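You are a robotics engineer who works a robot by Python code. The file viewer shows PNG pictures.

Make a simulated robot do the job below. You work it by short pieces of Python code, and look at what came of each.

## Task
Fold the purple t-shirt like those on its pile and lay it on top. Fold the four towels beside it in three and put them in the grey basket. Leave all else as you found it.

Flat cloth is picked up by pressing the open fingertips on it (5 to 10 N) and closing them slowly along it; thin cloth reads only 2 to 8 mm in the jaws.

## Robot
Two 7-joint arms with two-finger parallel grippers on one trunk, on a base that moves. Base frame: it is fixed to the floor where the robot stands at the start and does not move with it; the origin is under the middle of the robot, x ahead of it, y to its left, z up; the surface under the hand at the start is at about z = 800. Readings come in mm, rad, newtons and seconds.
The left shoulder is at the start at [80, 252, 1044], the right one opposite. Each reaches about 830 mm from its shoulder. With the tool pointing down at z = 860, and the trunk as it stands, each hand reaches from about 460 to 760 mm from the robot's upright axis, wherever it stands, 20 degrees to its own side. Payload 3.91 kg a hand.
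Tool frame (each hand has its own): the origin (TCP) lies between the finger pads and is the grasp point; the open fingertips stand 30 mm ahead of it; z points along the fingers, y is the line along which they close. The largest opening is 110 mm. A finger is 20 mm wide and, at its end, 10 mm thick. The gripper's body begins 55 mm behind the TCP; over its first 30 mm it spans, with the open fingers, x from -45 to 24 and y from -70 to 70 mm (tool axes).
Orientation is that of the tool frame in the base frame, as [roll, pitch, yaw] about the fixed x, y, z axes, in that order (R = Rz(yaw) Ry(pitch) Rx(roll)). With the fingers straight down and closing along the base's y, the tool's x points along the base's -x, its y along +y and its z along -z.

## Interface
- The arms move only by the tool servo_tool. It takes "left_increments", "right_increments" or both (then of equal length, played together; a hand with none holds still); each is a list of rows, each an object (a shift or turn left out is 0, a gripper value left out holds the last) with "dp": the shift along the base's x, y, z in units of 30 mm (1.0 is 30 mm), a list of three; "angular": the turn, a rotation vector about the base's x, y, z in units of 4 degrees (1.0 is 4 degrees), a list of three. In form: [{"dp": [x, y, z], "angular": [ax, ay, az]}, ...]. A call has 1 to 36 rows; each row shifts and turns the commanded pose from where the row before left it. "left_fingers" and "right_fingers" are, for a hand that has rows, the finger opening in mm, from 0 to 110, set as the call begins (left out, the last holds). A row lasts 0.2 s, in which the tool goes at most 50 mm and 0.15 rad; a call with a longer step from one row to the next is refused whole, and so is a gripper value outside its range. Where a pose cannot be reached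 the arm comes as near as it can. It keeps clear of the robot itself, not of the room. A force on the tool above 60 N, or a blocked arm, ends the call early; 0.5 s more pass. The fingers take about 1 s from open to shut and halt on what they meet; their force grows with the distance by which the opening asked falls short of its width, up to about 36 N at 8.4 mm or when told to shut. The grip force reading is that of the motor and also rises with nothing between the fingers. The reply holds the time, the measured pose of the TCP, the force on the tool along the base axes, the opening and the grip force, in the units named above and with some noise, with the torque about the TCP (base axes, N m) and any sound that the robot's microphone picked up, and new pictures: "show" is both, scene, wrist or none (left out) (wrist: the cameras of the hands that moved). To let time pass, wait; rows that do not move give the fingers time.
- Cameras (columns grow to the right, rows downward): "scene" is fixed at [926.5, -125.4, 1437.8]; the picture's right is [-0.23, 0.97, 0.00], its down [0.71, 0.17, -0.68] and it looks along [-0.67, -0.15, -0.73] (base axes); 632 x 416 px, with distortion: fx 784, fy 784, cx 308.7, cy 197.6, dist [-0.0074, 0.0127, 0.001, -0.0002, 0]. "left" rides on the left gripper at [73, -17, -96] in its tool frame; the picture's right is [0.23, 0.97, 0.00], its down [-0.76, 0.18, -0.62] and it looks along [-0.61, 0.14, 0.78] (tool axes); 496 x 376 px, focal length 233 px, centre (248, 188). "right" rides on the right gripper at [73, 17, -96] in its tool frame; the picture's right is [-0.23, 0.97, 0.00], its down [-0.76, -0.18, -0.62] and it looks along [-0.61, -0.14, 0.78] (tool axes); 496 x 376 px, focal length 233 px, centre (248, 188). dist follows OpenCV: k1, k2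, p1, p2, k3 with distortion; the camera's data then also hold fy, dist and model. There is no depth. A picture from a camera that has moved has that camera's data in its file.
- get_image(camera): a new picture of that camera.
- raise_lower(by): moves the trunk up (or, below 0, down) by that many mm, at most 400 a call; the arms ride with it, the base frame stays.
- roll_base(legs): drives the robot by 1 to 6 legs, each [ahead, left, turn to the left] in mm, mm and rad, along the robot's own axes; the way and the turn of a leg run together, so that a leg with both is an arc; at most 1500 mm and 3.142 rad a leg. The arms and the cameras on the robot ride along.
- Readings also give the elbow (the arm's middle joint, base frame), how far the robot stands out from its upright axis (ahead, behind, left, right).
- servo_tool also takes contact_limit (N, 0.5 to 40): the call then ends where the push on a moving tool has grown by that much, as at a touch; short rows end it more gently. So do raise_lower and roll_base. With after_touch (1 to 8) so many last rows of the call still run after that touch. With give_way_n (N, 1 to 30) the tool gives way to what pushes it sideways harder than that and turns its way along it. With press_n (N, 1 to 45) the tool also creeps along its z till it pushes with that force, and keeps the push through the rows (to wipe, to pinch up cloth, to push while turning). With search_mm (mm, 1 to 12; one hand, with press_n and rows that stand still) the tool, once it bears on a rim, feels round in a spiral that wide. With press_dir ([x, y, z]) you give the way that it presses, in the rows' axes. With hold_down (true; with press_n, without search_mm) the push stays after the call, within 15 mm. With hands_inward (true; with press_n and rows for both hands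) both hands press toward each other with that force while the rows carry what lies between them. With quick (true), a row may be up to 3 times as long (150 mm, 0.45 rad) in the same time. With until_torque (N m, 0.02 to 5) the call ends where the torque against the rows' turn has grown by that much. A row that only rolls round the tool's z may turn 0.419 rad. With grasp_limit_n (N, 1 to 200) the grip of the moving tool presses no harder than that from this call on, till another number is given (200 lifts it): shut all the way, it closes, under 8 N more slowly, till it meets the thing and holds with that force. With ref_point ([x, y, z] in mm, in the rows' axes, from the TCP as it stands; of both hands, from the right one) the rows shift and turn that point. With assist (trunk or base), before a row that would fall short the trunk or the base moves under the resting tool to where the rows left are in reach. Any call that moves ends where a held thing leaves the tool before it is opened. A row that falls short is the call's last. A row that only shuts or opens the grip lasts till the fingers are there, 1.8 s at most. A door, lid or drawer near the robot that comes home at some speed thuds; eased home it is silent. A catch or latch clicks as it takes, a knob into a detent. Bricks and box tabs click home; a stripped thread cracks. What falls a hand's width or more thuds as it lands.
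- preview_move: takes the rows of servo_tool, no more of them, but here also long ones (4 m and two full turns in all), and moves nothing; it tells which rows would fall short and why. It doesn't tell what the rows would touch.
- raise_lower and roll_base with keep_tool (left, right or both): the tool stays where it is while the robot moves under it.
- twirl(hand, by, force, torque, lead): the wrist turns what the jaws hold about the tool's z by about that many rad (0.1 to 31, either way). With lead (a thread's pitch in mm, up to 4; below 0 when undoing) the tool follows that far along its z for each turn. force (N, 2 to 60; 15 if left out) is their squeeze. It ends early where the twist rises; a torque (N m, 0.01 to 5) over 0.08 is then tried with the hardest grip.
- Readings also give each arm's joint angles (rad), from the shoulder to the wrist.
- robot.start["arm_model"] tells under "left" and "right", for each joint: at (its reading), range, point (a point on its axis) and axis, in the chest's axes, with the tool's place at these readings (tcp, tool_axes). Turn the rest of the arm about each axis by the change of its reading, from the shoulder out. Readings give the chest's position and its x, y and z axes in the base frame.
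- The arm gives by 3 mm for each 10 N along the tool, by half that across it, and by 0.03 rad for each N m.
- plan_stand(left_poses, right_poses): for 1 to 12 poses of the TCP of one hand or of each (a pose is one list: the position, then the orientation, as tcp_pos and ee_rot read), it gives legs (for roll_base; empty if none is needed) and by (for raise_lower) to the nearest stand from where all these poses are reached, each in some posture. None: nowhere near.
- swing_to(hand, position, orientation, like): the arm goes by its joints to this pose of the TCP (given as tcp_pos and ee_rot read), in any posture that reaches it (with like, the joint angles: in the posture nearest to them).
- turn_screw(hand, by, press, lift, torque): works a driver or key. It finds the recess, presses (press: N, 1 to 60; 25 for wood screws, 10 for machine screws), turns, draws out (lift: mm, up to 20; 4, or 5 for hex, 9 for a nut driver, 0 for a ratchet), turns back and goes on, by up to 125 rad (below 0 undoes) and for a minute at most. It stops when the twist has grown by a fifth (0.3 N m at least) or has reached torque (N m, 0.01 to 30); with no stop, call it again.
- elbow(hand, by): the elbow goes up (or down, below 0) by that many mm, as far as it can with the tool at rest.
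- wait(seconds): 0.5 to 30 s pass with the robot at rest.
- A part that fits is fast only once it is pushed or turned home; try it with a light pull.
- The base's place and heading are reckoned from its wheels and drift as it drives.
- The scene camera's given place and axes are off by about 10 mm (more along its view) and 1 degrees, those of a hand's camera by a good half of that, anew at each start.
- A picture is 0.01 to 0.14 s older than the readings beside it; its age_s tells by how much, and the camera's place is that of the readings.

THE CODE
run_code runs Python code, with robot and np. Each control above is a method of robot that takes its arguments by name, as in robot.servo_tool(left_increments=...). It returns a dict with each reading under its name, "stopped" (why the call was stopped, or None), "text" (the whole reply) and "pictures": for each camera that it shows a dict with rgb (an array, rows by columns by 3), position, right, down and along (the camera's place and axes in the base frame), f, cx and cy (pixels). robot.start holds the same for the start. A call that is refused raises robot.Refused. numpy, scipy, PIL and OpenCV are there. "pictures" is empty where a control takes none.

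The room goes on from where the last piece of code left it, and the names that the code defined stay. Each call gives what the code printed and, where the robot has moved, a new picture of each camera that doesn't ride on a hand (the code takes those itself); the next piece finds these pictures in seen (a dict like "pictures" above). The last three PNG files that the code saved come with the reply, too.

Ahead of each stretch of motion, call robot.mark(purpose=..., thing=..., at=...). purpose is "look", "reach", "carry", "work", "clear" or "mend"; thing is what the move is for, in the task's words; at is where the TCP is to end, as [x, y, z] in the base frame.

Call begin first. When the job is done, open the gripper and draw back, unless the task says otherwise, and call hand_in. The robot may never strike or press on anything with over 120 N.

Request:
begin()

```text
The code runs in /workdir/runs/start0.
time_s: 0.0
left_tcp_pos: [426.6, -51.4, 1028.3]
left_ee_rot: [-3.136, -0.002, 3.136]
left_contact_force: [0.0, 0.0, 0.0]
left_wrist_torque: [0.0, 0.0, 0.0]
left_width: 110.0
left_grasp_force: 0.0
left_joint angles: [2.468, 0.082, -1.4, 1.587, -1.244, 1.749, -1.585]
left_elbow: [395.9, 249.8, 1153.1]
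right_tcp_pos: [358.4, -463.5, 995.3]
right_ee_rot: [3.14, -0.002, -3.14]
right_contact_force: [0.0, 0.0, 0.0]
right_wrist_torque: [0.0, 0.0, 0.0]
right_width: 110.0
right_grasp_force: 0.0
right_joint angles: [0.997, 1.784, -0.091, 2.075, -1.232, 1.761, -2.66]
right_elbow: [80.0, -578.1, 1117.9]
trunk travel left (down, up): [-306.0, 209.0]
robot x, y, heading: [2.9, 3.7, 0.003]
stands out: [490.0, 320.0, 320.0, 650.0]
chest position: [63.1, -0.1, 1055.2]
chest axes: [[0.8358, 0.0, -0.5491], [0.0, 1.0, 0.0], [0.5491, 0.0, 0.8358]]
at 0 s; pictures: scene
```

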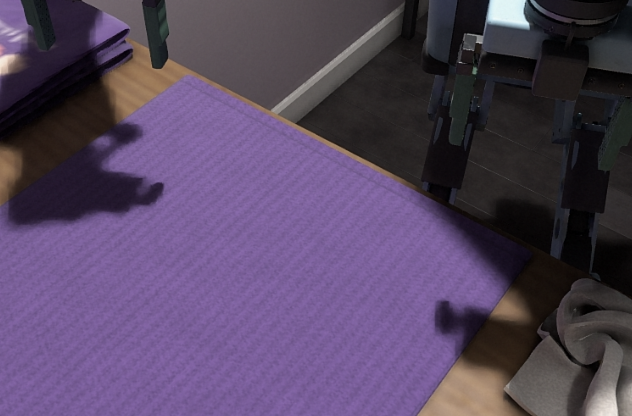

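```python
from PIL import Image
import json
print(robot.start.keys())
for k,v in robot.start.items():
    if k not in('pictures','text'): print(k, v)
P={}
for c in ['scene','left','right']:
    r=robot.get_image(camera=c)
    p=r['pictures'][c]; P[c]=p
    print(c,{k:v for k,v in p.items() if k!='rgb'})
    im=Image.fromarray(p['rgb']); im=im.resize((im.width*2,im.height*2),Image.LANCZOS); im.save(f'{c}0.png')
```

```text
dict_keys(['stopped', 'text', 'time_s', 'left_tcp_pos', 'left_ee_rot', 'left_contact_force', 'left_wrist_torque', 'left_width', 'left_grasp_force', 'left_joint angles', 'left_elbow', 'right_tcp_pos', 'right_ee_rot', 'right_contact_force', 'right_wrist_torque', 'right_width', 'right_grasp_force', 'right_joint angles', 'right_elbow', 'trunk travel left (down, up)', 'robot x, y, heading', 'stands out', 'chest position', 'chest axes', 'pictures', 'arm_model'])
stopped None
time_s 0.0
left_tcp_pos [426.6, -51.4, 1028.3]
left_ee_rot [-3.136, -0.002, 3.136]
left_contact_force [0.0, 0.0, 0.0]
left_wrist_torque [0.0, 0.0, 0.0]
left_width 110.0
left_grasp_force 0.0
left_joint angles [2.468, 0.082, -1.4, 1.587, -1.244, 1.749, -1.585]
left_elbow [395.9, 249.8, 1153.1]
right_tcp_pos [358.4, -463.5, 995.3]
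right_ee_rot [3.14, -0.002, -3.14]
right_contact_force [0.0, 0.0, 0.0]
right_wrist_torque [0.0, 0.0, 0.0]
right_width 110.0
right_grasp_force 0.0
right_joint angles [0.997, 1.784, -0.091, 2.075, -1.232, 1.761, -2.66]
right_elbow [80.0, -578.1, 1117.9]
trunk travel left (down, up) [-306.0, 209.0]
robot x, y, heading [2.9, 3.7, 0.003]
stands out [490.0, 320.0, 320.0, 650.0]
chest position [63.1, -0.1, 1055.2]
chest axes [[0.8358, 0.0, -0.5491], [0.0, 1.0, 0.0], [0.5491, 0.0, 0.8358]]
arm_model {'left': {'at': [2.46842, 0.08186, -1.39993, 1.58633, -1.24477, 1.7483, -1.58441], 'range': [[-1.15192, 2.96706], [-0.40143, 2.56563], [-2.56563, 2.56563], [0.03491, 2.51327], [-2.86234, 2.86234], [-2.00713, 2.00713], [-3.00197, 3.00197]], 'point': [[20.0, 182.0, 0.0], [20.0, 252.0, 0.0], [82.0, 260.2, 77.8], [224.3, 249.8, 264.4], [233.8, 155.1, 303.3], [214.5, -50.3, 336.1], [244.6, -50.6, 290.0]], 'axis': [[0.0, -1.0, 0.0], [-0.7818, 0.0, 0.6235], [-0.6214, -0.0818, -0.7792], [0.7791, -0.1695, -0.6035], [0.0924, 0.9833, -0.1569], [0.8369, 0.0087, 0.5473], [-0.5473, 0.0054, 0.8369]], 'slides': [False, False, False, False, False, False, False], 'tcp': [318.5, -51.3, 177.0], 'tool_axes': [[-0.8369, 0.0049, -0.5473], [0.0071, 1.0, -0.0019], [0.5473, -0.0054, -0.8369]]}, 'right': {'at': [0.99606, 1.78338, -0.09041, 2.07555, -1.2329, 1.76034, -2.66006], 'range': [[-1.15192, 2.96706], [-0.40143, 2.56563], [-2.56563, 2.56563], [0.03491, 2.51327], [-2.86234, 2.86234], [-2.00713, 2.00713], [-3.00197, 3.00197]], 'point': [[20.0, -182.0, 0.0], [20.0, -252.0, 0.0], [2.3, -349.6, 11.5], [-20.5, -577.9, 61.8], [45.2, -559.0, 138.6], [175.6, -463.8, 271.1], [205.7, -463.7, 225.1]], 'axis': [[0.0, -1.0, 0.0], [-0.5436, 0.0, -0.8393], [-0.1771, -0.9775, 0.1147], [-0.768, 0.2101, 0.605], [0.6244, 0.456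, 0.6342], [-0.3891, 0.8856, -0.2536], [0.5475, 0.001, -0.8368]], 'slides': [False, False, False, False, False, False, False], 'tcp': [279.6, -463.6, 112.1], 'tool_axes': [[-0.8368, -0.0016, -0.5475], [-0.0018, 1.0, 0.0], [0.5475, 0.001, -0.8368]]}}
scene {'position': array([ 926.5, -125.4, 1437.8]), 'right': array([-0.2264,  0.974 ,  0.    ]), 'down': array([ 0.7115,  0.1654, -0.683 ]), 'along': array([-0.6652, -0.1546, -0.7305]), 'f': 784.0, 'cx': 308.7, 'cy': 197.6, 'fy': 784.0, 'dist': array([-0.0074,  0.0127,  0.001 , -0.0002,  0.    ]), 'model': 'radial', 'age_s': 0.081}
left {'position': array([ 354.2,  -66.4, 1124.2]), 'right': array([-0.2216,  0.9751, -0.0064]), 'down': array([0.7641, 0.1777, 0.6202]), 'along': array([ 0.6059,  0.1326, -0.7844]), 'f': 232.6, 'cx': 248.0, 'cy': 188.0, 'age_s': 0.034}
right {'position': array([ 285.3, -448. , 1091.5]), 'right': array([ 0.2265,  0.974 , -0.0012]), 'down': array([ 0.763 , -0.1767,  0.6218]), 'along': array([ 0.6054, -0.1418, -0.7832]), 'f': 232.6, 'cx': 248.0, 'cy': 188.0, 'age_s': 0.026}
at 0 s; pictures: scene0.png, left0.png, right0.png
```

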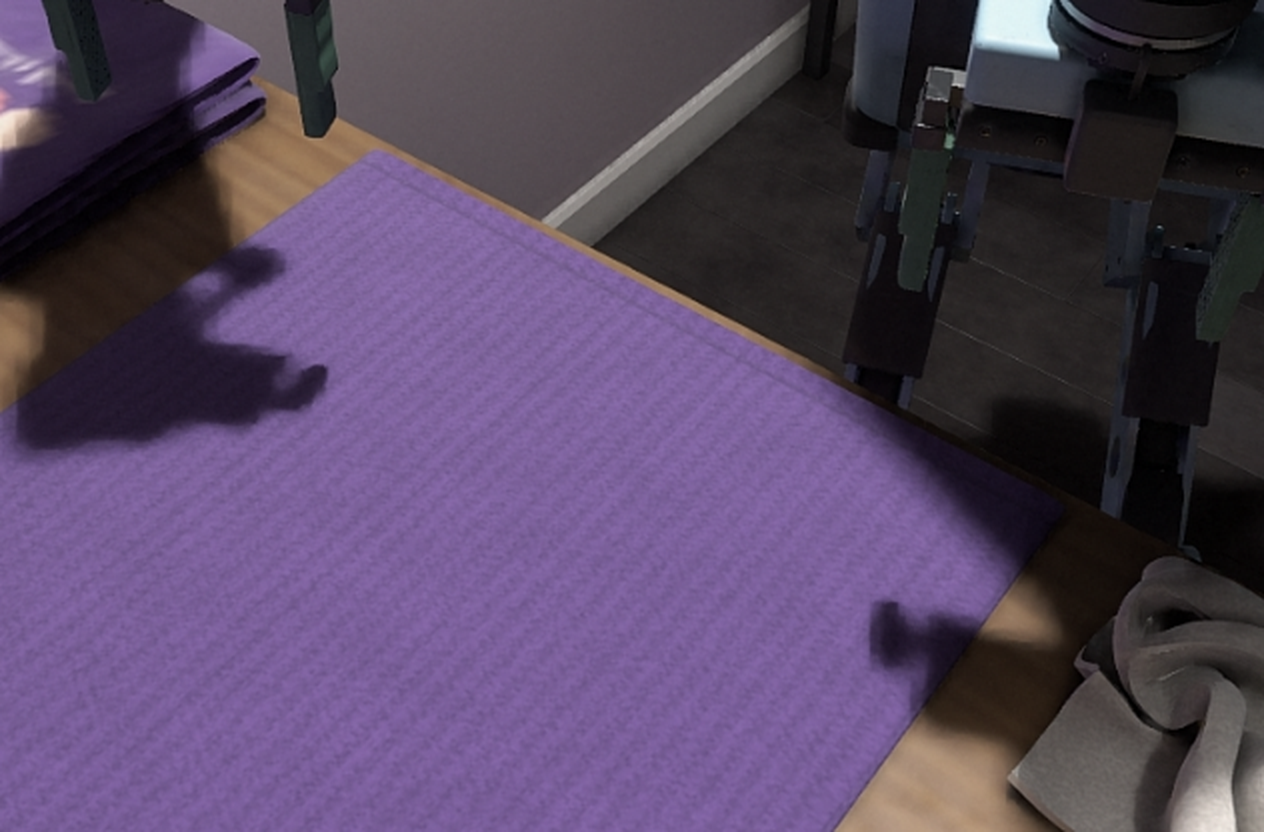

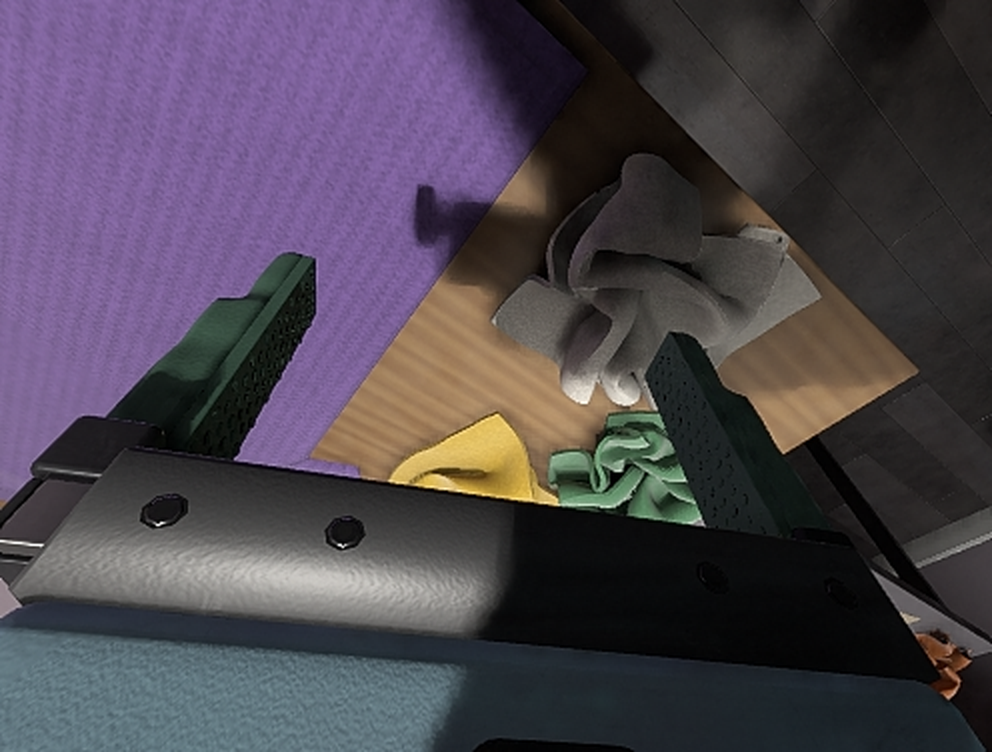

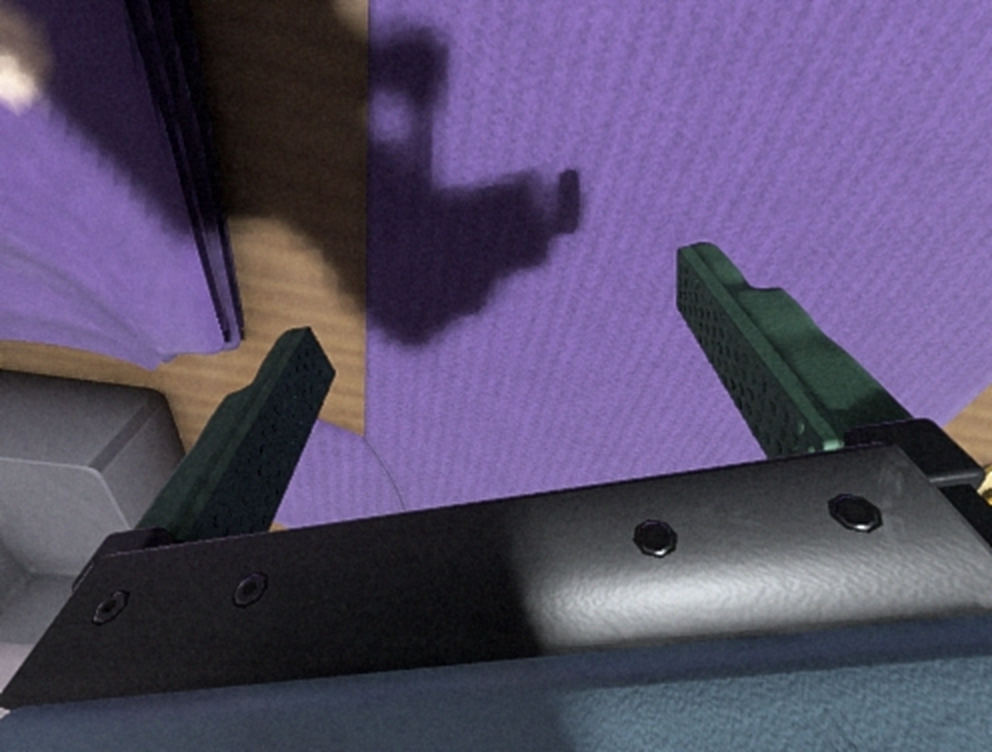

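```python
import cv2
from scipy.spatial.transform import Rotation as Rot
from PIL import ImageDraw
def proj(p,X):
    X=np.asarray(X,float); d=X-p['position']
    z=d@p['along']; x=(d@p['right'])/z; y=(d@p['down'])/z
    if 'dist' in p:
        k1,k2,p1,p2,k3=p['dist']; r2=x*x+y*y
        s=1+k1*r2+k2*r2**2+k3*r2**3
        x,y=x*s+2*p1*x*y+p2*(r2+2*x*x), y*s+p1*(r2+2*y*y)+2*p2*x*y
    return p['f']*x+p['cx'], p.get('fy',p['f'])*y+p['cy'], z
def ray(p,u,v):
    x=(u-p['cx'])/p['f']; y=(v-p['cy'])/p.get('fy',p['f'])
    if 'dist' in p:
        K=np.array([[p['f'],0,p['cx']],[0,p['fy'],p['cy']],[0,0,1]])
        x,y=cv2.undistortPoints(np.array([[[u,v]]],float),K,np.array(p['dist']))[0,0]
    return p['along']+x*p['right']+y*p['down']
def back(p,u,v,z=800):
    d=ray(p,u,v); t=(z-p['position'][2])/d[2]
    return p['position']+t*d
def ortho(p,xr=(-100,1300),yr=(-1200,600),z=800,s=2.0,grid=100):
    # up = +x, left = +y
    xs=np.arange(xr[1],xr[0],-s); ys=np.arange(yr[1],yr[0],-s)
    Y,X=np.meshgrid(ys,xs)
    u,v,d=proj(p,np.stack([X,Y,np.full_like(X,z)],-1))
    u[d<=1]=-1
    im=cv2.remap(p['rgb'],u.astype('float32'),v.astype('float32'),cv2.INTER_LINEAR)
    return im
def gridded(im,xr,yr,s,grid=100):
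    I=Image.fromarray(im); D=ImageDraw.Draw(I,'RGBA')
    for x in range(int(np.ceil(xr[0]/grid)*grid),int(xr[1])+1,grid):
        r=(xr[1]-x)/s; D.line([(0,r),(I.width,r)],fill=(255,255,255,60)); D.text((2,r-11),str(x),fill=(255,255,0,255))
    for y in range(int(np.ceil(yr[0]/grid)*grid),int(yr[1])+1,grid):
        c=(yr[1]-y)/s; D.line([(c,0),(c,I.height)],fill=(255,255,255,60)); D.text((c+2,2),str(y),fill=(0,255,255,255))
    return I
def osave(p,name,xr=(-100,1300),yr=(-1200,600),z=800,s=1.5,grid=100):
    gridded(ortho(p,xr,yr,z,s),xr,yr,s,grid).save(name)
for c in P: osave(P[c],f'o_{c}.png')
```

```text
at 0 s; pictures: o_scene.png, o_left.png, o_right.png
```

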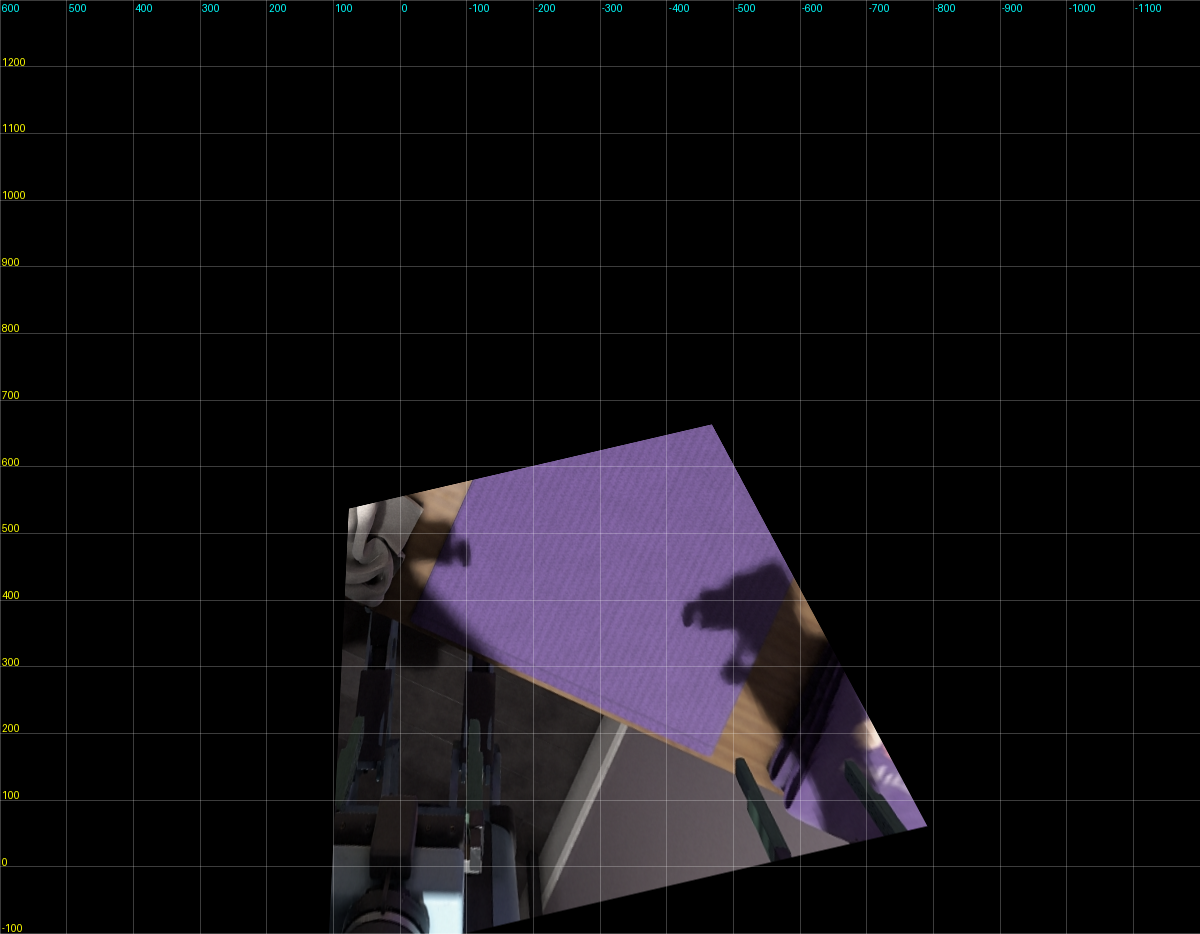

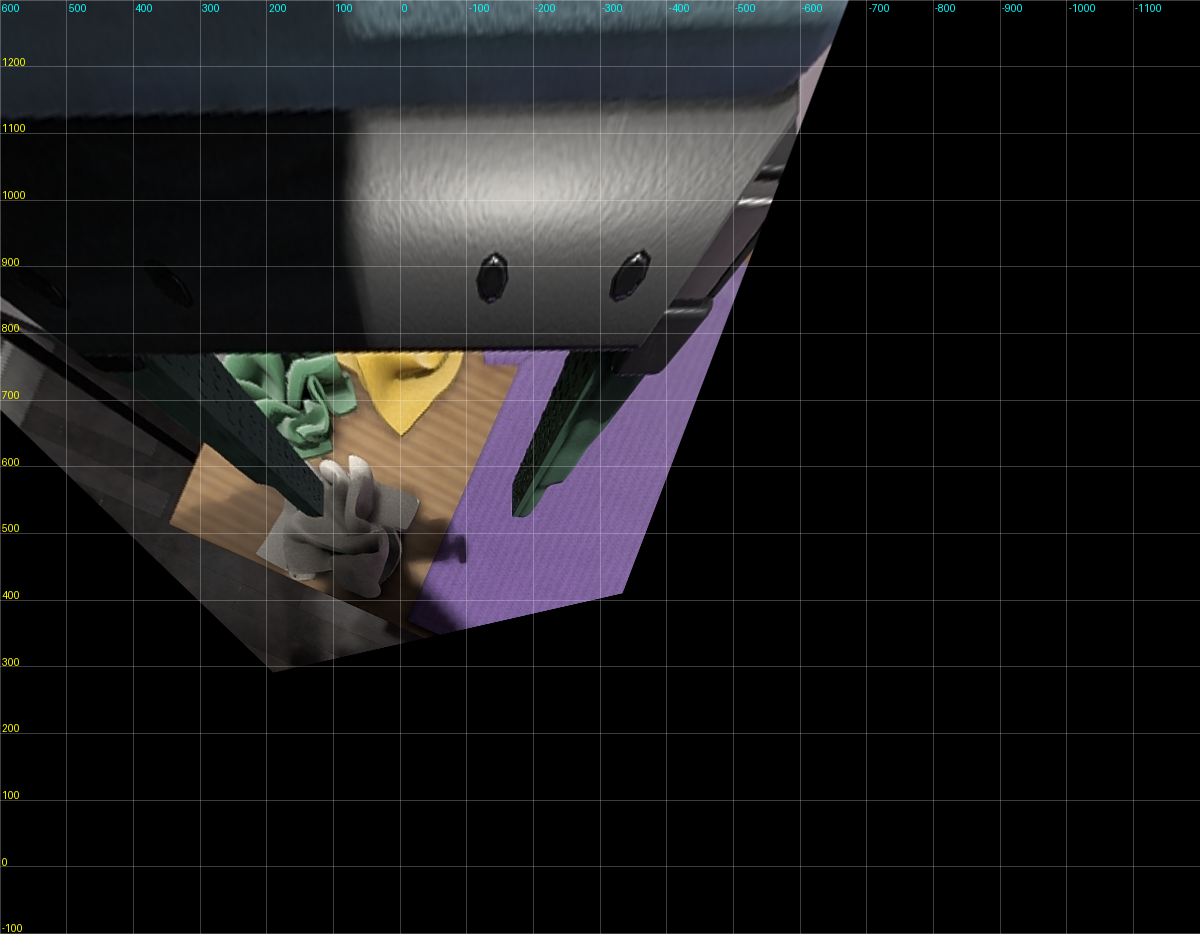

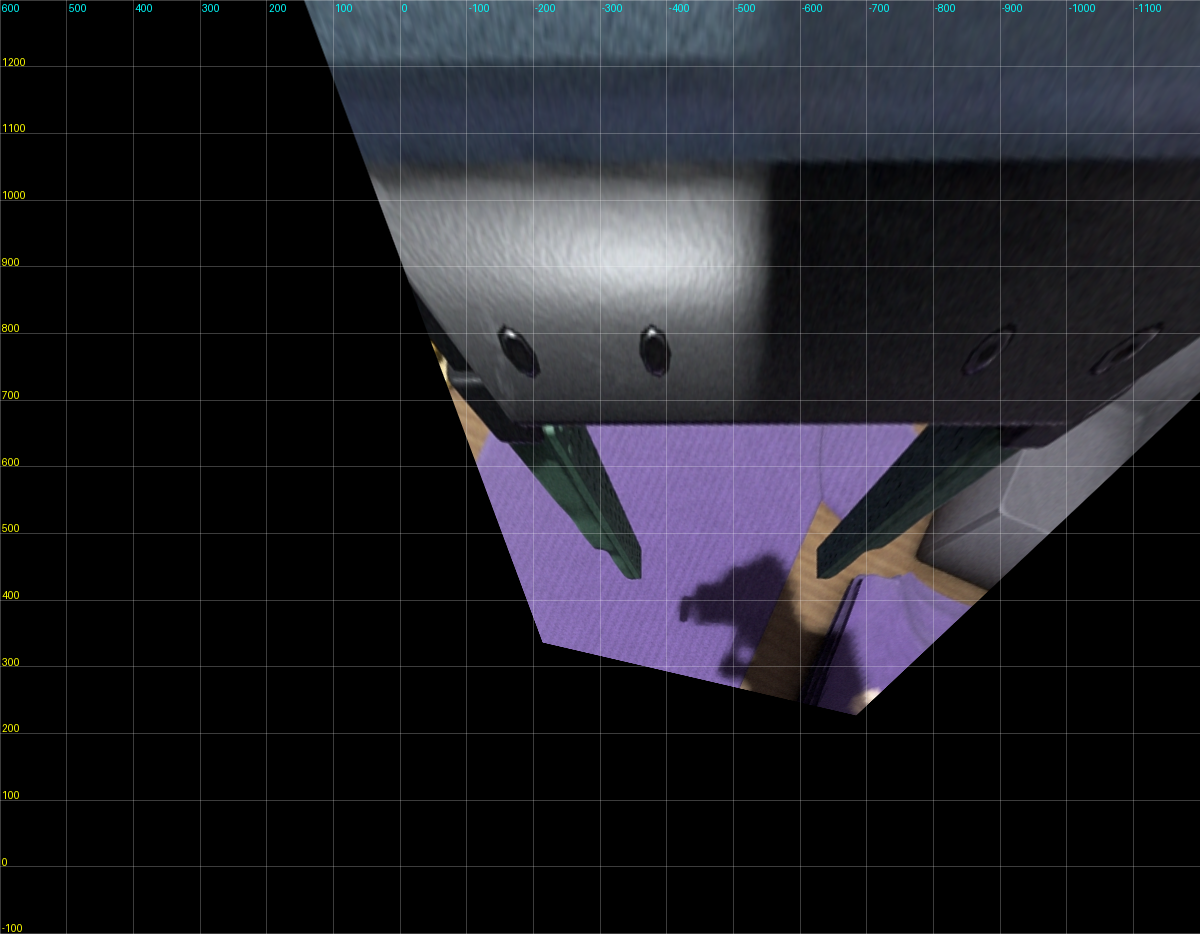

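```python
TH=np.radians(-23.5)
def Rz(a): return Rot.from_euler('z',a).as_matrix()
def T2B(p): return Rz(TH)@np.asarray(p,float)
def B2T(p): return Rz(-TH)@np.asarray(p,float)
R0=np.diag([-1.,1,-1])
def ori(yaw=0,pitch=0,roll=0):
    # table frame; yaw about z (deg), pitch>0: fingers lean forward (+u after yaw), roll>0: fingers lean to +v (after yaw)
    return Rz(TH+np.radians(yaw))@Rot.from_euler('y',-np.radians(pitch)).as_matrix()@Rot.from_euler('x',np.radians(roll)).as_matrix()@R0
def rpy(R): return Rot.from_matrix(R).as_euler('xyz').tolist()
S=dict(robot.start)
def upd(r):
    for k,v in r.items():
        if k not in('pictures',): S[k]=v
    return r
def cur(h): return np.array(S[h+'_tcp_pos'],float), Rot.from_euler('xyz',S[h+'_ee_rot']).as_matrix()
def rows_from(poses,start):
    p0,Ra=start; out=[]
    for p,Rb in poses:
        out.append({'dp':((p-p0)/30).tolist(),'angular':(np.degrees(Rot.from_matrix(Rb@Ra.T).as_rotvec())/4).tolist()})
        p0,Ra=p,Rb
    return out
def status():
    print('t',S['time_s'],'stopped',S['stopped'],'base',S['robot x, y, heading'],'trunk',S['trunk travel left (down, up)'],'out',S['stands out'])
    for h in('left','right'):
        print(h,'T',B2T(S[h+'_tcp_pos']).round(1),'F',B2T(S[h+'_contact_force']).round(1),'w',S[h+'_width'],'g',S[h+'_grasp_force'],'q',S[h+'_joint angles'],'elb',B2T(S[h+'_elbow']).round(0))
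def prev(left=None,right=None):
    kw={}
    if left: kw['left_increments']=rows_from([(T2B(p),R) for p,R in left],cur('left'))
    if right: kw['right_increments']=rows_from([(T2B(p),R) for p,R in right],cur('right'))
    r=robot.preview_move(**kw); print(r['text']); return r
status()
r=prev(left=[([430,230,1250],ori())],right=[([400,-450,1250],ori())])
print(r.keys())
for u in (700,800,900,1000,1050):
    r=robot.plan_stand(left_poses=[list(T2B([u,50,830]))+rpy(ori())],right_poses=[list(T2B([u,-280,830]))+rpy(ori())]); print(u,r['text'])
    r=robot.plan_stand(left_poses=[list(T2B([u,50,830]))+rpy(ori(0,35))],right_poses=[list(T2B([u,-280,830]))+rpy(ori(0,35))]); print(u,'tilt',r['text'])
```

```text
t 0.0 stopped None base [2.9, 3.7, 0.003] trunk [-306.0, 209.0] out [490.0, 320.0, 320.0, 650.0]
left T [ 411.7  123.  1028.3] F [0. 0. 0.] w 110.0 g 0.0 q [2.468, 0.082, -1.4, 1.587, -1.244, 1.749, -1.585] elb [ 263.  387. 1153.]
right T [ 513.5 -282.1  995.3] F [0. 0. 0.] w 110.0 g 0.0 q [0.997, 1.784, -0.091, 2.075, -1.232, 1.761, -2.66] elb [ 304. -498. 1118.]
left hand would fall short: row 1 (row 1: the arm would meet the robot's body; short by 125.0 mm and 0.209 rad; the last pose is in reach with the trunk moved by 50.0 mm; with assist the robot looks for a place from which the rows are in reach)
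right hand would fall short: row 1 (row 1: joint 6, 7 at its end (1 is at the shoulder); short by 42.0 mm and 0.052 rad; another posture of the arm reaches the last pose; with assist the robot looks for a place from which the rows are in reach)
dict_keys(['stopped', 'text', 'left hand would fall short', 'right hand would fall short', 'pictures'])
700 legs: [[150.0, -150.0, 0.0], [0.0, 0.0, -0.262]]
by: 0.0
700 tilt legs: [[75.0, -150.0, 0.0]]
by: 0.0
800 legs: [[225.0, -75.0, 0.0], [0.0, 0.0, -0.524]]
by: 0.0
800 tilt legs: [[150.0, -150.0, 0.0], [0.0, 0.0, -0.262]]
by: 0.0
900 legs: None
by: None
900 tilt legs: [[225.0, -75.0, 0.0], [0.0, 0.0, -0.524]]
by: 0.0
1000 legs: None
by: None
1000 tilt legs: [[225.0, -75.0, 0.0], [0.0, 0.0, -0.524]]
by: 0.0
1050 legs: None
by: None
1050 tilt legs: None
by: None
at 0 s; pictures: scene
```

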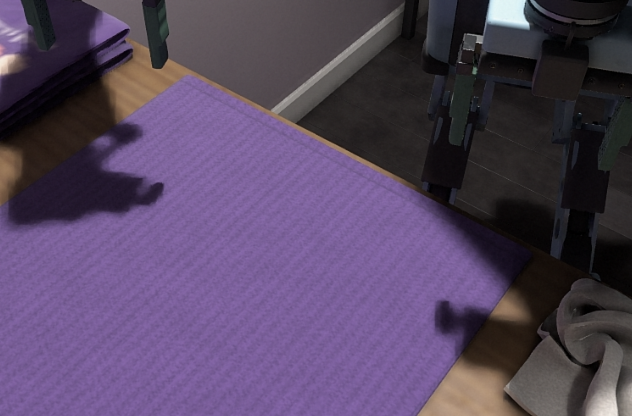

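```python
for uv in [(272,113),(405,4),(297,122),(408,38)]:
    print(uv,B2T(back(P['scene'],*uv,z=0)).round(0),B2T(back(P['scene'],*uv,z=100)).round(0))
AM=robot.start['arm_model']
def fk(h,q):
    m=AM[h]; R=np.eye(3); t=np.zeros(3); pts=[];axs=[]
    for i in range(7):
        a=R@np.array(m['axis'][i]); a/=np.linalg.norm(a); p=R@np.array(m['point'][i])+t
        pts.append(p);axs.append(a)
        Ri=Rot.from_rotvec(a*(q[i]-m['at'][i])).as_matrix()
        R=Ri@R; t=Ri@(t-p)+p
    return R@np.array(m['tcp'])+t, R@np.array(m['tool_axes']).T, np.array(pts),np.array(axs)
for h in ('left','right'):
    p,R,pts,axs=fk(h,S[h+'_joint angles']); C=np.array(S['chest axes']).T
    print(C@p+S['chest position'],(C@R).round(2)); print((pts@C.T+S['chest position']).round(0))
    print(np.linalg.norm(np.diff(np.vstack([pts,p]),axis=0),axis=1))
for u,v,z,pi in [(520,250,1200,0),(560,250,1250,0),(560,300,1250,0),(520,300,1250,10),(600,250,1280,0),(500,350,1200,0)]:
    print(u,v,z,pi); prev(left=[([u,v,z],ori(0,pi))])
for u,v,z,pi in [(480,-450,1200,0),(500,-450,1250,0),(450,-480,1200,0),(450,-500,1250,0),(450,-450,1250,10),(500,-400,1280,0)]:
    print(u,v,z,pi); prev(right=[([u,v,z],ori(0,pi))])
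```

```text
(272, 113) [-378. -822.    0.] [-289. -747.  100.]
(405, 4) [-1063.  -810.     0.] [-927. -736.  100.]
(297, 122) [-390. -743.    0.] [-300. -674.  100.]
(408, 38) [-908. -704.    0.] [-782. -637.  100.]
[ 426.21408231  -51.2065342  1028.03258554] [[-1.    0.01 -0.  ]
 [ 0.01  1.   -0.  ]
 [ 0.   -0.   -1.  ]]
[[  80.  182. 1044.]
 [  80.  252. 1044.]
 [ 174.  260. 1075.]
 [ 396.  250. 1153.]
 [ 425.  155. 1180.]
 [ 427.  -50. 1218.]
 [ 427.  -51. 1163.]]
[ 70.          99.82023843 234.89787143 102.81804316 208.89588316
  55.05733375 135.02110946]
[ 358.16780538 -463.85716707  995.62760877] [[-1. -0. -0.]
 [-0.  1.  0.]
 [ 0.  0. -1.]]
[[  80. -182. 1044.]
 [  80. -252. 1044.]
 [  71. -350. 1064.]
 [  80. -578. 1118.]
 [ 177. -559. 1146.]
 [ 359. -464. 1186.]
 [ 359. -464. 1131.]]
[ 70.          99.85639689 234.88469512 102.8199397  208.8622752
  54.97290242 135.01933195]
520 250 1200 0
left hand would fall short: row 1 (row 1: joint 6 at its end (1 is at the shoulder); short by 10.0 mm and 0.017 rad; the last pose is in reach with the trunk moved by 50.0 mm; with assist the robot looks for a place from which the rows are in reach)
560 250 1250 0
left hand would fall short: row 1 (row 1: the arm would meet the robot's body; short by 89.0 mm and 0.122 rad; no clear posture reaches the last pose from here; it does with the base 100.0 mm ahead and 0.0 to the left and the trunk moved by 150.0; with assist the robot looks for a place from which the rows are in reach)
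560 300 1250 0
left hand would fall short: row 1 (row 1: joint 6 at its end (1 is at the shoulder); short by 89.0 mm and 0.105 rad; no clear posture reaches the last pose from here; it does with the base 100.0 mm ahead and 0.0 to the left and the trunk moved by 150.0; with assist the robot looks for a place from which the rows are in reach)
520 300 1250 10
left hand would fall short: row 1 (row 1: joint 6, 7 at its end (1 is at the shoulder); short by 9.0 mm and 0.017 rad; the last pose is in reach with the trunk moved by 50.0 mm; with assist the robot looks for a place from which the rows are in reach)
600 250 1280 0
left hand would fall short: row 1 (row 1: the arm would meet the robot's body; short by 150.0 mm and 0.175 rad; no clear posture reaches the last pose from here; it does with the base 200.0 mm ahead and 0.0 to the left and the trunk moved by 150.0; with assist the robot looks for a place from which the rows are in reach)
500 350 1200 0
left hand would fall short: row 1 (row 1: joint 6, 7 at its end (1 is at the shoulder); short by 4.0 mm and 0.0 rad; another posture of the arm reaches the last pose; with assist the robot looks for a place from which the rows are in reach)
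480 -450 1200 0
every row is in reach
500 -450 1250 0
right hand would fall short: row 1 (row 1: joint 6, 7 at its end (1 is at the shoulder); short by 45.0 mm and 0.052 rad; another posture of the arm reaches the last pose; with assist the robot looks for a place from which the rows are in reach)
450 -480 1200 0
right hand would fall short: row 1 (row 1: joint 6, 7 at its end (1 is at the shoulder); short by 27.0 mm and 0.035 rad; another posture of the arm reaches the last pose; with assist the robot looks for a place from which the rows are in reach)
450 -500 1250 0
right hand would fall short: row 1 (row 1: joint 6, 7 at its end (1 is at the shoulder); short by 94.0 mm and 0.105 rad; another posture of the arm reaches the last pose; with assist the robot looks for a place from which the rows are in reach)
450 -450 1250 10
every row is in reach
500 -400 1280 0
right hand would fall short: row 1 (row 1: joint 6, 7 at its end (1 is at the shoulder); short by 27.0 mm and 0.035 rad; another posture of the arm reaches the last pose; with assist the robot looks for a place from which the rows are in reach)
at 0 s; pictures: scene
```

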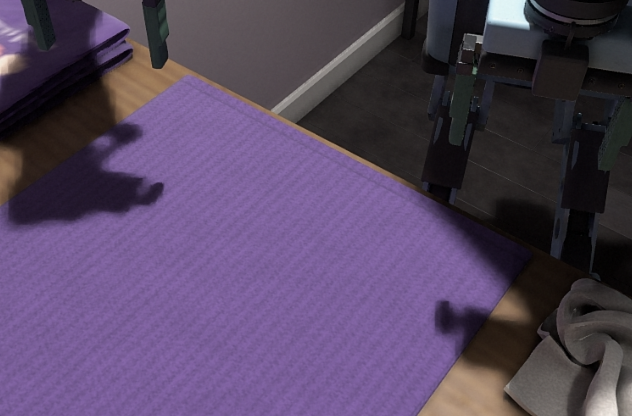

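```python
from scipy.spatial.transform import Slerp
from scipy.interpolate import PchipInterpolator, CubicSpline
def path(start,wps,speed=45,aspeed=0.13,smooth=True):
    """start (p,R) base; wps list of (pT,R). returns function s->pose and cost length"""
    Ps=[start[0]]+[T2B(p) for p,R in wps]; Rs=[start[1]]+[R for p,R in wps]
    d=[max(np.linalg.norm(Ps[i+1]-Ps[i])/speed, Rot.from_matrix(Rs[i+1]@Rs[i].T).magnitude()/aspeed,1e-3) for i in range(len(Ps)-1)]
    return np.array(Ps),Rs,np.array(d)
def build(left=None,right=None,speed=42,aspeed=0.12,smooth=True,ease=True,n=None):
    H={h:w for h,w in(('left',left),('right',right)) if w}
    D={h:path(cur(h),w,speed,aspeed) for h,w in H.items()}
    same=len({len(w) for w in H.values()})==1
    if same:
        dd=np.max([D[h][2] for h in H],axis=0); K={h:np.r_[0,np.cumsum(dd)]/dd.sum() for h in H}; L=dd.sum()
    else:
        K={h:np.r_[0,np.cumsum(D[h][2])]/D[h][2].sum() for h in H}; L=max(D[h][2].sum() for h in H)
    N=n or max(1,int(np.ceil(L+(1.2 if ease and L>1.5 else 0))))
    while True:
        w=np.ones(N)
        if ease and N>=4: w[0]=0.55; w[-1]=0.45
        s=np.cumsum(w)/w.sum(); s[-1]=1
        out={}; ok=True
        for h in H:
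            Ps,Rs,_=D[h]
            if smooth and len(Ps)>2:
                PT=Ps@Rz(-TH).T
                pp=PchipInterpolator(K[h],PT,axis=0)(s)@Rz(TH).T
            else: pp=np.stack([np.interp(s,K[h],Ps[:,i]) for i in range(3)],1)
            rr=Slerp(K[h],Rot.from_matrix(Rs))(np.clip(s,0,K[h][-1])).as_matrix()
            rows=rows_from(list(zip(pp,rr)),cur(h)); out[h+'_increments']=rows
            if max(np.linalg.norm(r['dp']) for r in rows)*30>49 or max(np.linalg.norm(r['angular']) for r in rows)*np.radians(4)>0.147: ok=False
        if ok: return out
        N+=1
def move(left=None,right=None,speed=42,aspeed=0.12,smooth=True,ease=True,n=None,lf=None,rf=None,check=True,hold=0,**kw):
    rows=build(left,right,speed,aspeed,smooth,ease,n)
    for k in rows: rows[k]+= [{'dp':[0,0,0]}]*hold
    N=len(next(iter(rows.values())))
    if check:
        t=robot.preview_move(**{k:v[:36] for k,v in rows.items()})['text']
        if 'fall short' in t:
            print(t)
            if check!='warn': raise RuntimeError('not in reach')
    if lf is not None: kw['left_fingers']=lf
    if rf is not None: kw['right_fingers']=rf
    for i in range(0,N,36):
        r=upd(robot.servo_tool(**{k:v[i:i+36] for k,v in rows.items()},**kw))
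        if r['stopped']: print('STOPPED',r['stopped']); break
    return r
def pv(left=None,right=None,**kw):
    rows=build(left,right,**kw); t=robot.preview_move(**{k:v[:36] for k,v in rows.items()})['text']; print(len(next(iter(rows.values()))),t); return t
def mark(purpose,thing,pT): robot.mark(purpose=purpose,thing=thing,at=[float(round(x,1)) for x in T2B(pT)])
def snap(c):
    p=robot.get_image(camera=c)['pictures'][c]; P[c]=p; HIST.append((c,S['time_s'],p)); return p
HIST=[(c,0,P[c]) for c in P]
def raw(p,name,k=2,gamma=1.0):
    a=p['rgb']
    if gamma!=1: a=(255*(a/255.)**gamma).astype('uint8')
    im=Image.fromarray(a); im.resize((int(im.width*k),int(im.height*k)),Image.LANCZOS).save(name)
def orthoT(p,ur=(300,1200),vr=(-900,600),z=800,s=1.25):
    us=np.arange(ur[1],ur[0],-s); vs=np.arange(vr[1],vr[0],-s)
    V,U=np.meshgrid(vs,us)
    X=np.stack([U,V,np.full_like(U,z)],-1)@Rz(TH).T
    u,v,d=proj(p,X); u[d<=1]=-1
    return cv2.remap(p['rgb'],u.astype('float32'),v.astype('float32'),cv2.INTER_CUBIC)
def oT(p,name,ur=(300,1200),vr=(-900,600),z=800,s=1.25,grid=100,gamma=1.0):
    a=orthoT(p,ur,vr,z,s)
    if gamma!=1: a=(255*(a/255.)**gamma).astype('uint8')
    gridded(a,ur,vr,s,grid).save(name)
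def bT(p,u,v,z=800,k=1): return B2T(back(p,(u+0.5)/k-0.5,(v+0.5)/k-0.5,z))
Lw=[([490,260,1195],ori(0,3))]; Rw=[([480,-450,1200],ori(0,0))]
t=pv(Lw,Rw)
if 'short' not in t:
    mark('look','t-shirt, its pile, towels and basket',Lw[0][0])
    move(Lw,Rw); status()
    for c in('left','right'): snap(c); raw(P[c],c+'.png')
```

```text
8 every row is in reach
t 2.1 stopped None base [2.9, 3.7, 0.003] trunk [-306.0, 209.0] out [600.0, 320.0, 310.0, 670.0]
left T [ 489.4  259.6 1195.5] F [-0.1 -0.  -0.2] w 110.0 g 0.0 q [2.733, 0.045, -1.438, 0.817, -1.243, 2.019, -2.66] elb [ 233.  360. 1230.]
right T [ 479.4 -449.7 1200.2] F [0.  0.2 0. ] w 110.0 g 0.1 q [1.08, 2.272, -0.183, 1.419, -0.977, 2.011, -2.993] elb [ 208. -466. 1243.]
at 2 s; pictures: scene, left.png, right.png
```

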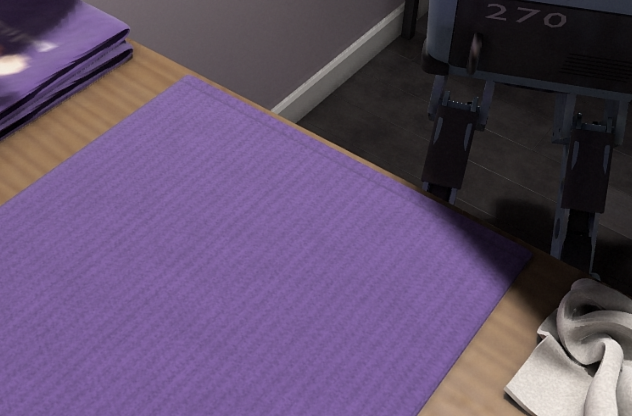

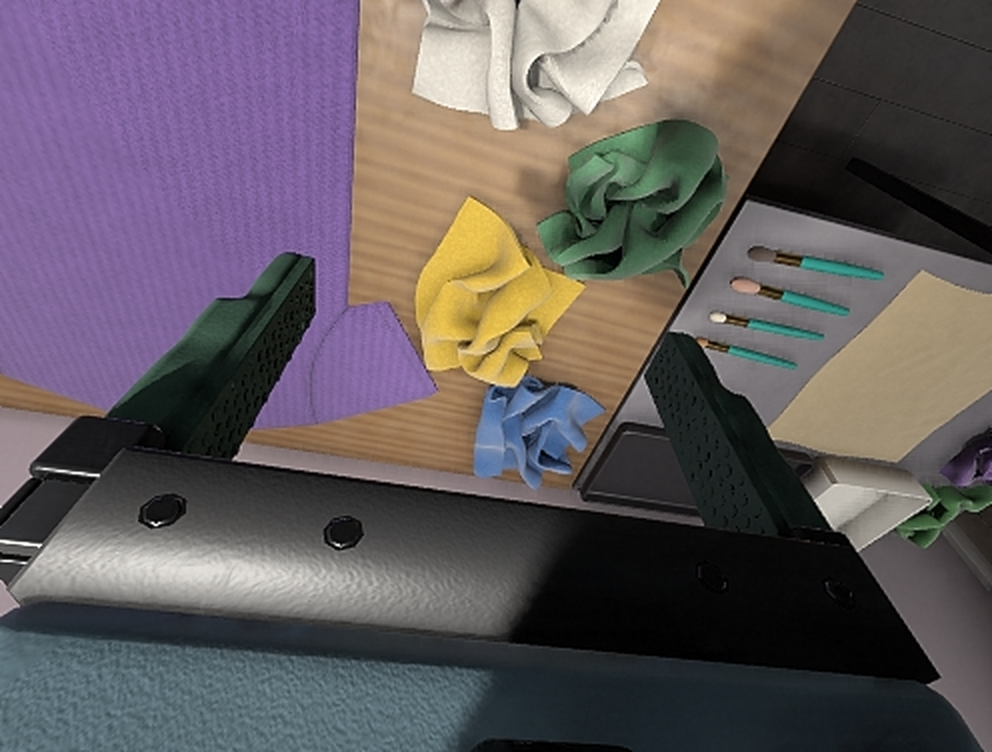

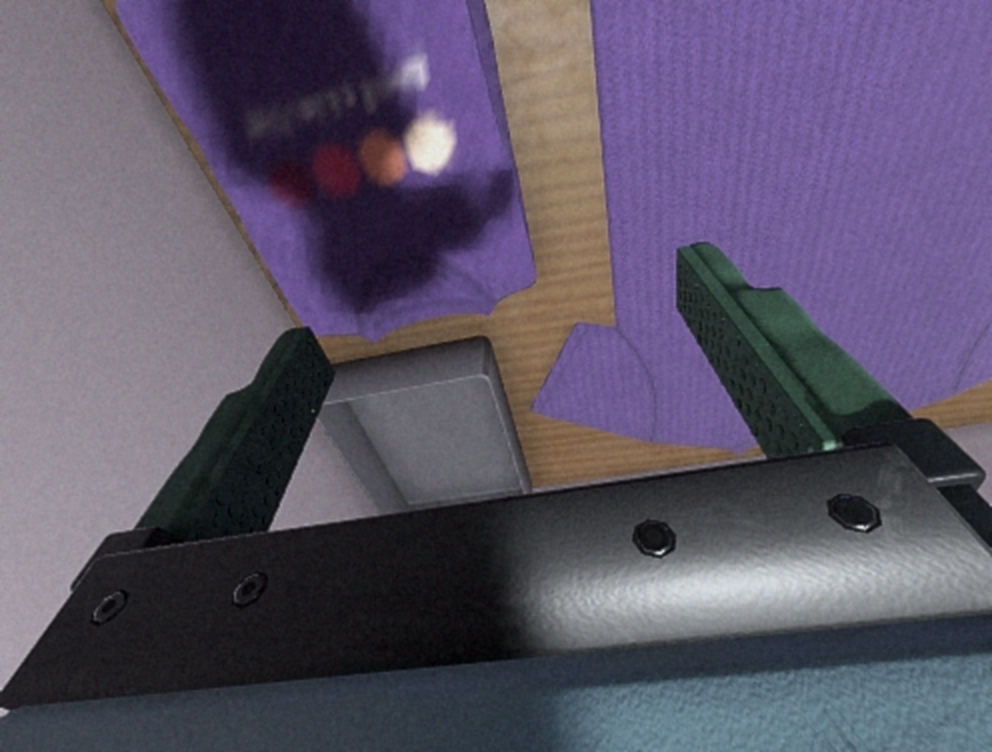

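```python
snap('scene')
oT(P['left'],'oL.png',vr=(-400,900),s=1.1); oT(P['right'],'oR.png',vr=(-1000,200),s=1.1)
a=P['scene']['rgb'][:150,:160]; Image.fromarray((255*(a/255.)**0.6).astype('uint8')).resize((1120,1050),Image.LANCZOS).save('pile.png')
```

```text
at 2 s; pictures: oL.png, oR.png, pile.png
```

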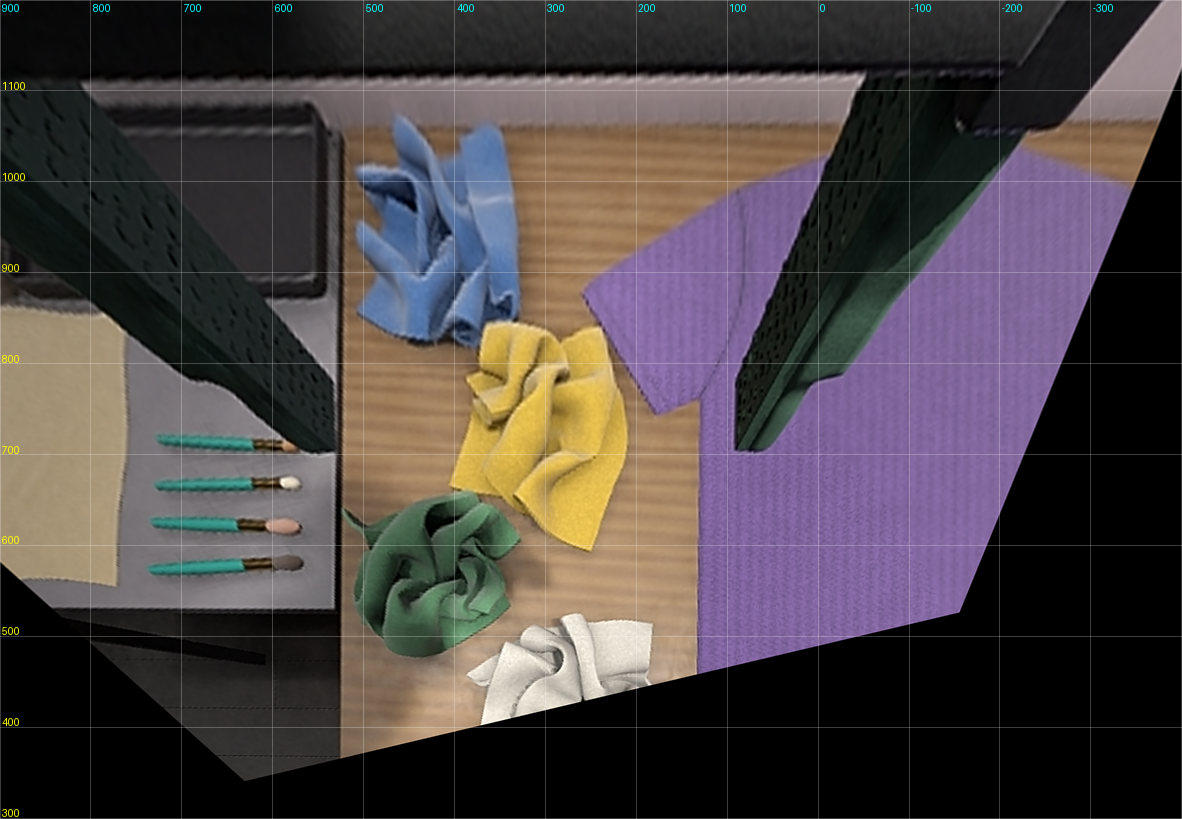

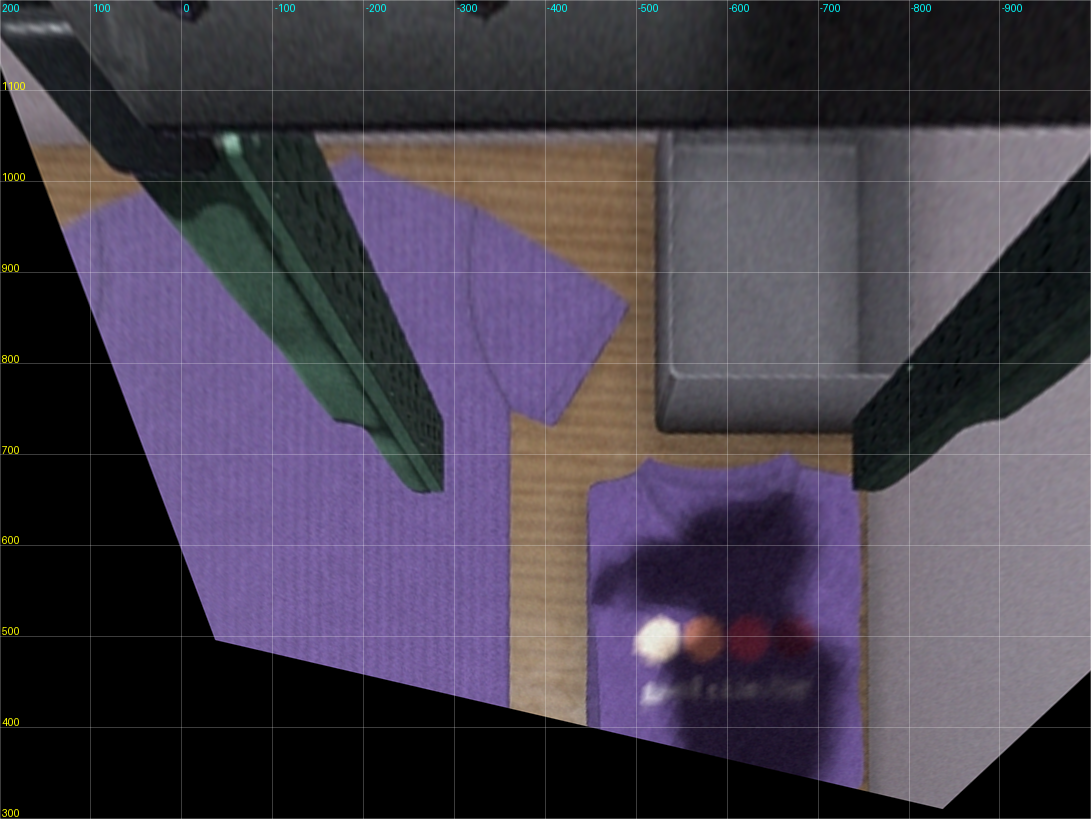

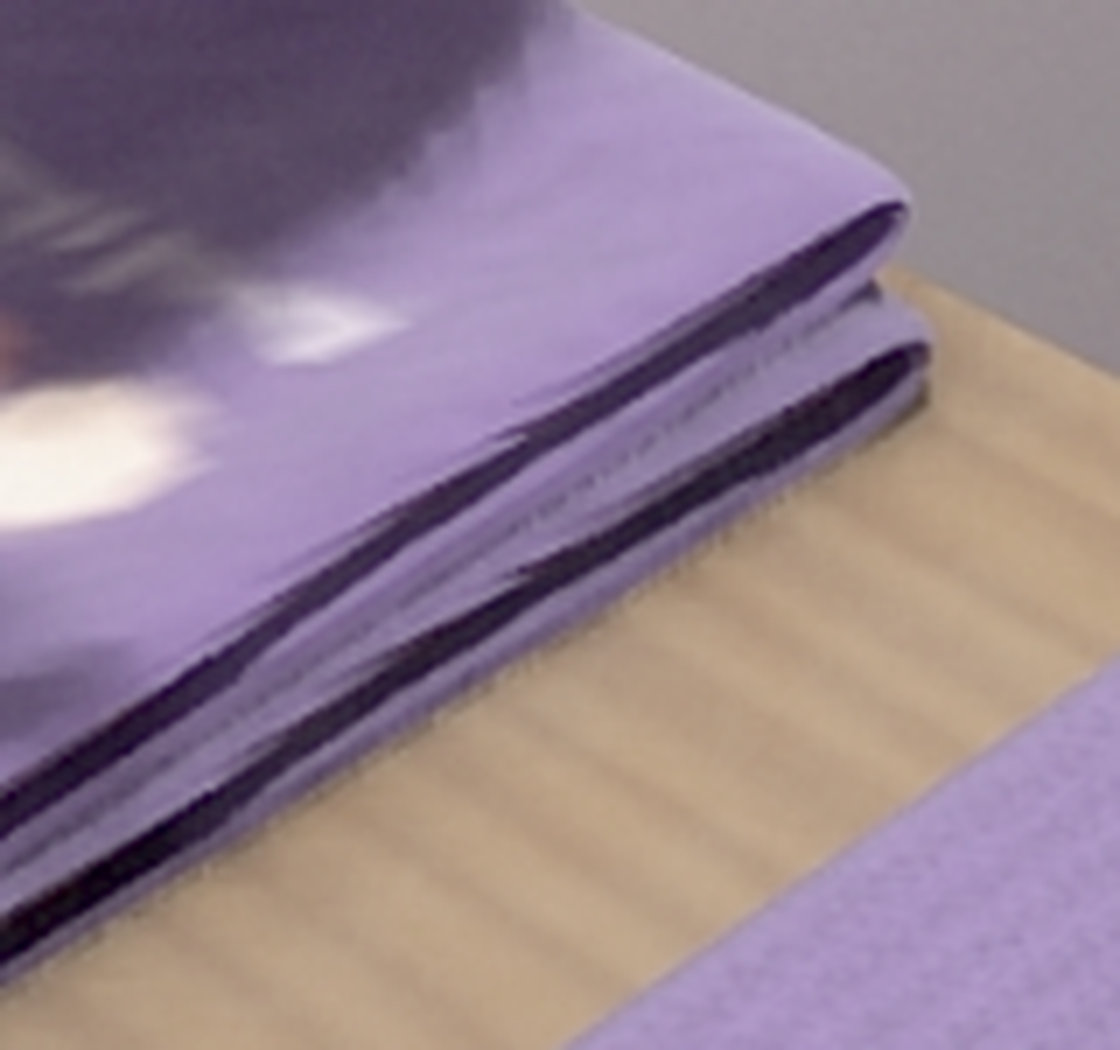

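```python
a=P['scene']['rgb'][:300,380:]; Image.fromarray((255*(a/255.)**0.45).astype('uint8')).resize((1008,1200),Image.LANCZOS).save('body.png')
def ps(left=None,right=None):
    kw={}
    if left: kw['left_poses']=[list(T2B(p))+rpy(R) for p,R in left]
    if right: kw['right_poses']=[list(T2B(p))+rpy(R) for p,R in right]
    r=robot.plan_stand(**kw)
    if r.get('legs') is None: return None
    x,y,h=S['robot x, y, heading']; 
    for a,l,t in r['legs']:
        x+=a*np.cos(h)-l*np.sin(h); y+=a*np.sin(h)+l*np.cos(h); h+=t
    return B2T([x,y,0])[:2].round(0),round(np.degrees(h-TH),1),r['by'],r['legs']
print(ps(left=[([-1300,200,830],ori())]))
print(ps(left=[([0,1500,900],ori())]))
for u in (800,850,900,950,1000,1030):
    print(u,ps(left=[([u,100,830],ori(180))]),ps(left=[([u,100,825],ori(180,-35))]))
print('left fold')
for tilt in (0,20,35):
  for yw in (90,180):
    print(tilt,yw,ps(left=[([865,240,830],ori(180,-tilt)),([865,25,1000],ori(180,-tilt)),([865,-190,840],ori(180,-tilt))],right=[([370,115,830],ori(-yw)),([370,25,900],ori(-yw)),([370,-65,840],ori(-yw))]))
print('right fold')
for tilt in (0,20,35):
  for yw in (90,180):
    print(tilt,yw,ps(right=[([860,-470,830],ori(180,-tilt)),([865,-255,1000],ori(180,-tilt)),([865,-40,840],ori(180,-tilt))],left=[([370,-345,830],ori(yw)),([370,-255,900],ori(yw)),([370,-165,840],ori(yw))]))
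```

```text
(array([-639.,  -30.]), np.float64(53.7), 100.0, [[-600.0, 225.0, 0.0], [0.0, 0.0, 0.524]])
(array([  5., 743.]), np.float64(23.7), 0.0, [[300.0, 675.0, 0.0]])
800 (array([199., -73.]), np.float64(-6.4), 0.0, [[150.0, -150.0, 0.0], [0.0, 0.0, -0.524]]) (array([169.,  -4.]), np.float64(8.7), 0.0, [[150.0, -75.0, 0.0], [0.0, 0.0, -0.262]])
850 (array([ 229., -141.]), np.float64(-6.4), 0.0, [[150.0, -225.0, 0.0], [0.0, 0.0, -0.524]]) (array([199., -73.]), np.float64(8.7), 0.0, [[150.0, -150.0, 0.0], [0.0, 0.0, -0.262]])
900 (array([169.,  -4.]), np.float64(-36.3), 0.0, [[150.0, -75.0, 0.0], [0.0, 0.0, -1.047]]) (array([199., -73.]), np.float64(-6.4), 0.0, [[150.0, -150.0, 0.0], [0.0, 0.0, -0.524]])
950 (array([139.,  65.]), np.float64(-66.3), 0.0, [[150.0, 0.0, 0.0], [0.0, 0.0, -1.571]]) (array([ 229., -141.]), np.float64(-6.4), 0.0, [[150.0, -225.0, 0.0], [0.0, 0.0, -0.524]])
1000 (array([139.,  65.]), np.float64(-66.3), 0.0, [[150.0, 0.0, 0.0], [0.0, 0.0, -1.571]]) (array([169.,  -4.]), np.float64(-36.3), 0.0, [[150.0, -75.0, 0.0], [0.0, 0.0, -1.047]])
1030 None (array([139.,  65.]), np.float64(-66.3), 0.0, [[150.0, 0.0, 0.0], [0.0, 0.0, -1.571]])
left fold
0 90 None
0 180 None
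20 90 None
20 180 None
35 90 (array([147., 232.]), np.float64(-66.3), 100.0, [[225.0, 150.0, 0.0], [0.0, 0.0, -1.571]])
35 180 None
right fold
0 90 None
0 180 None
20 90 None
20 180 None
35 90 None
35 180 None
at 2 s; pictures: scene, body.png
```

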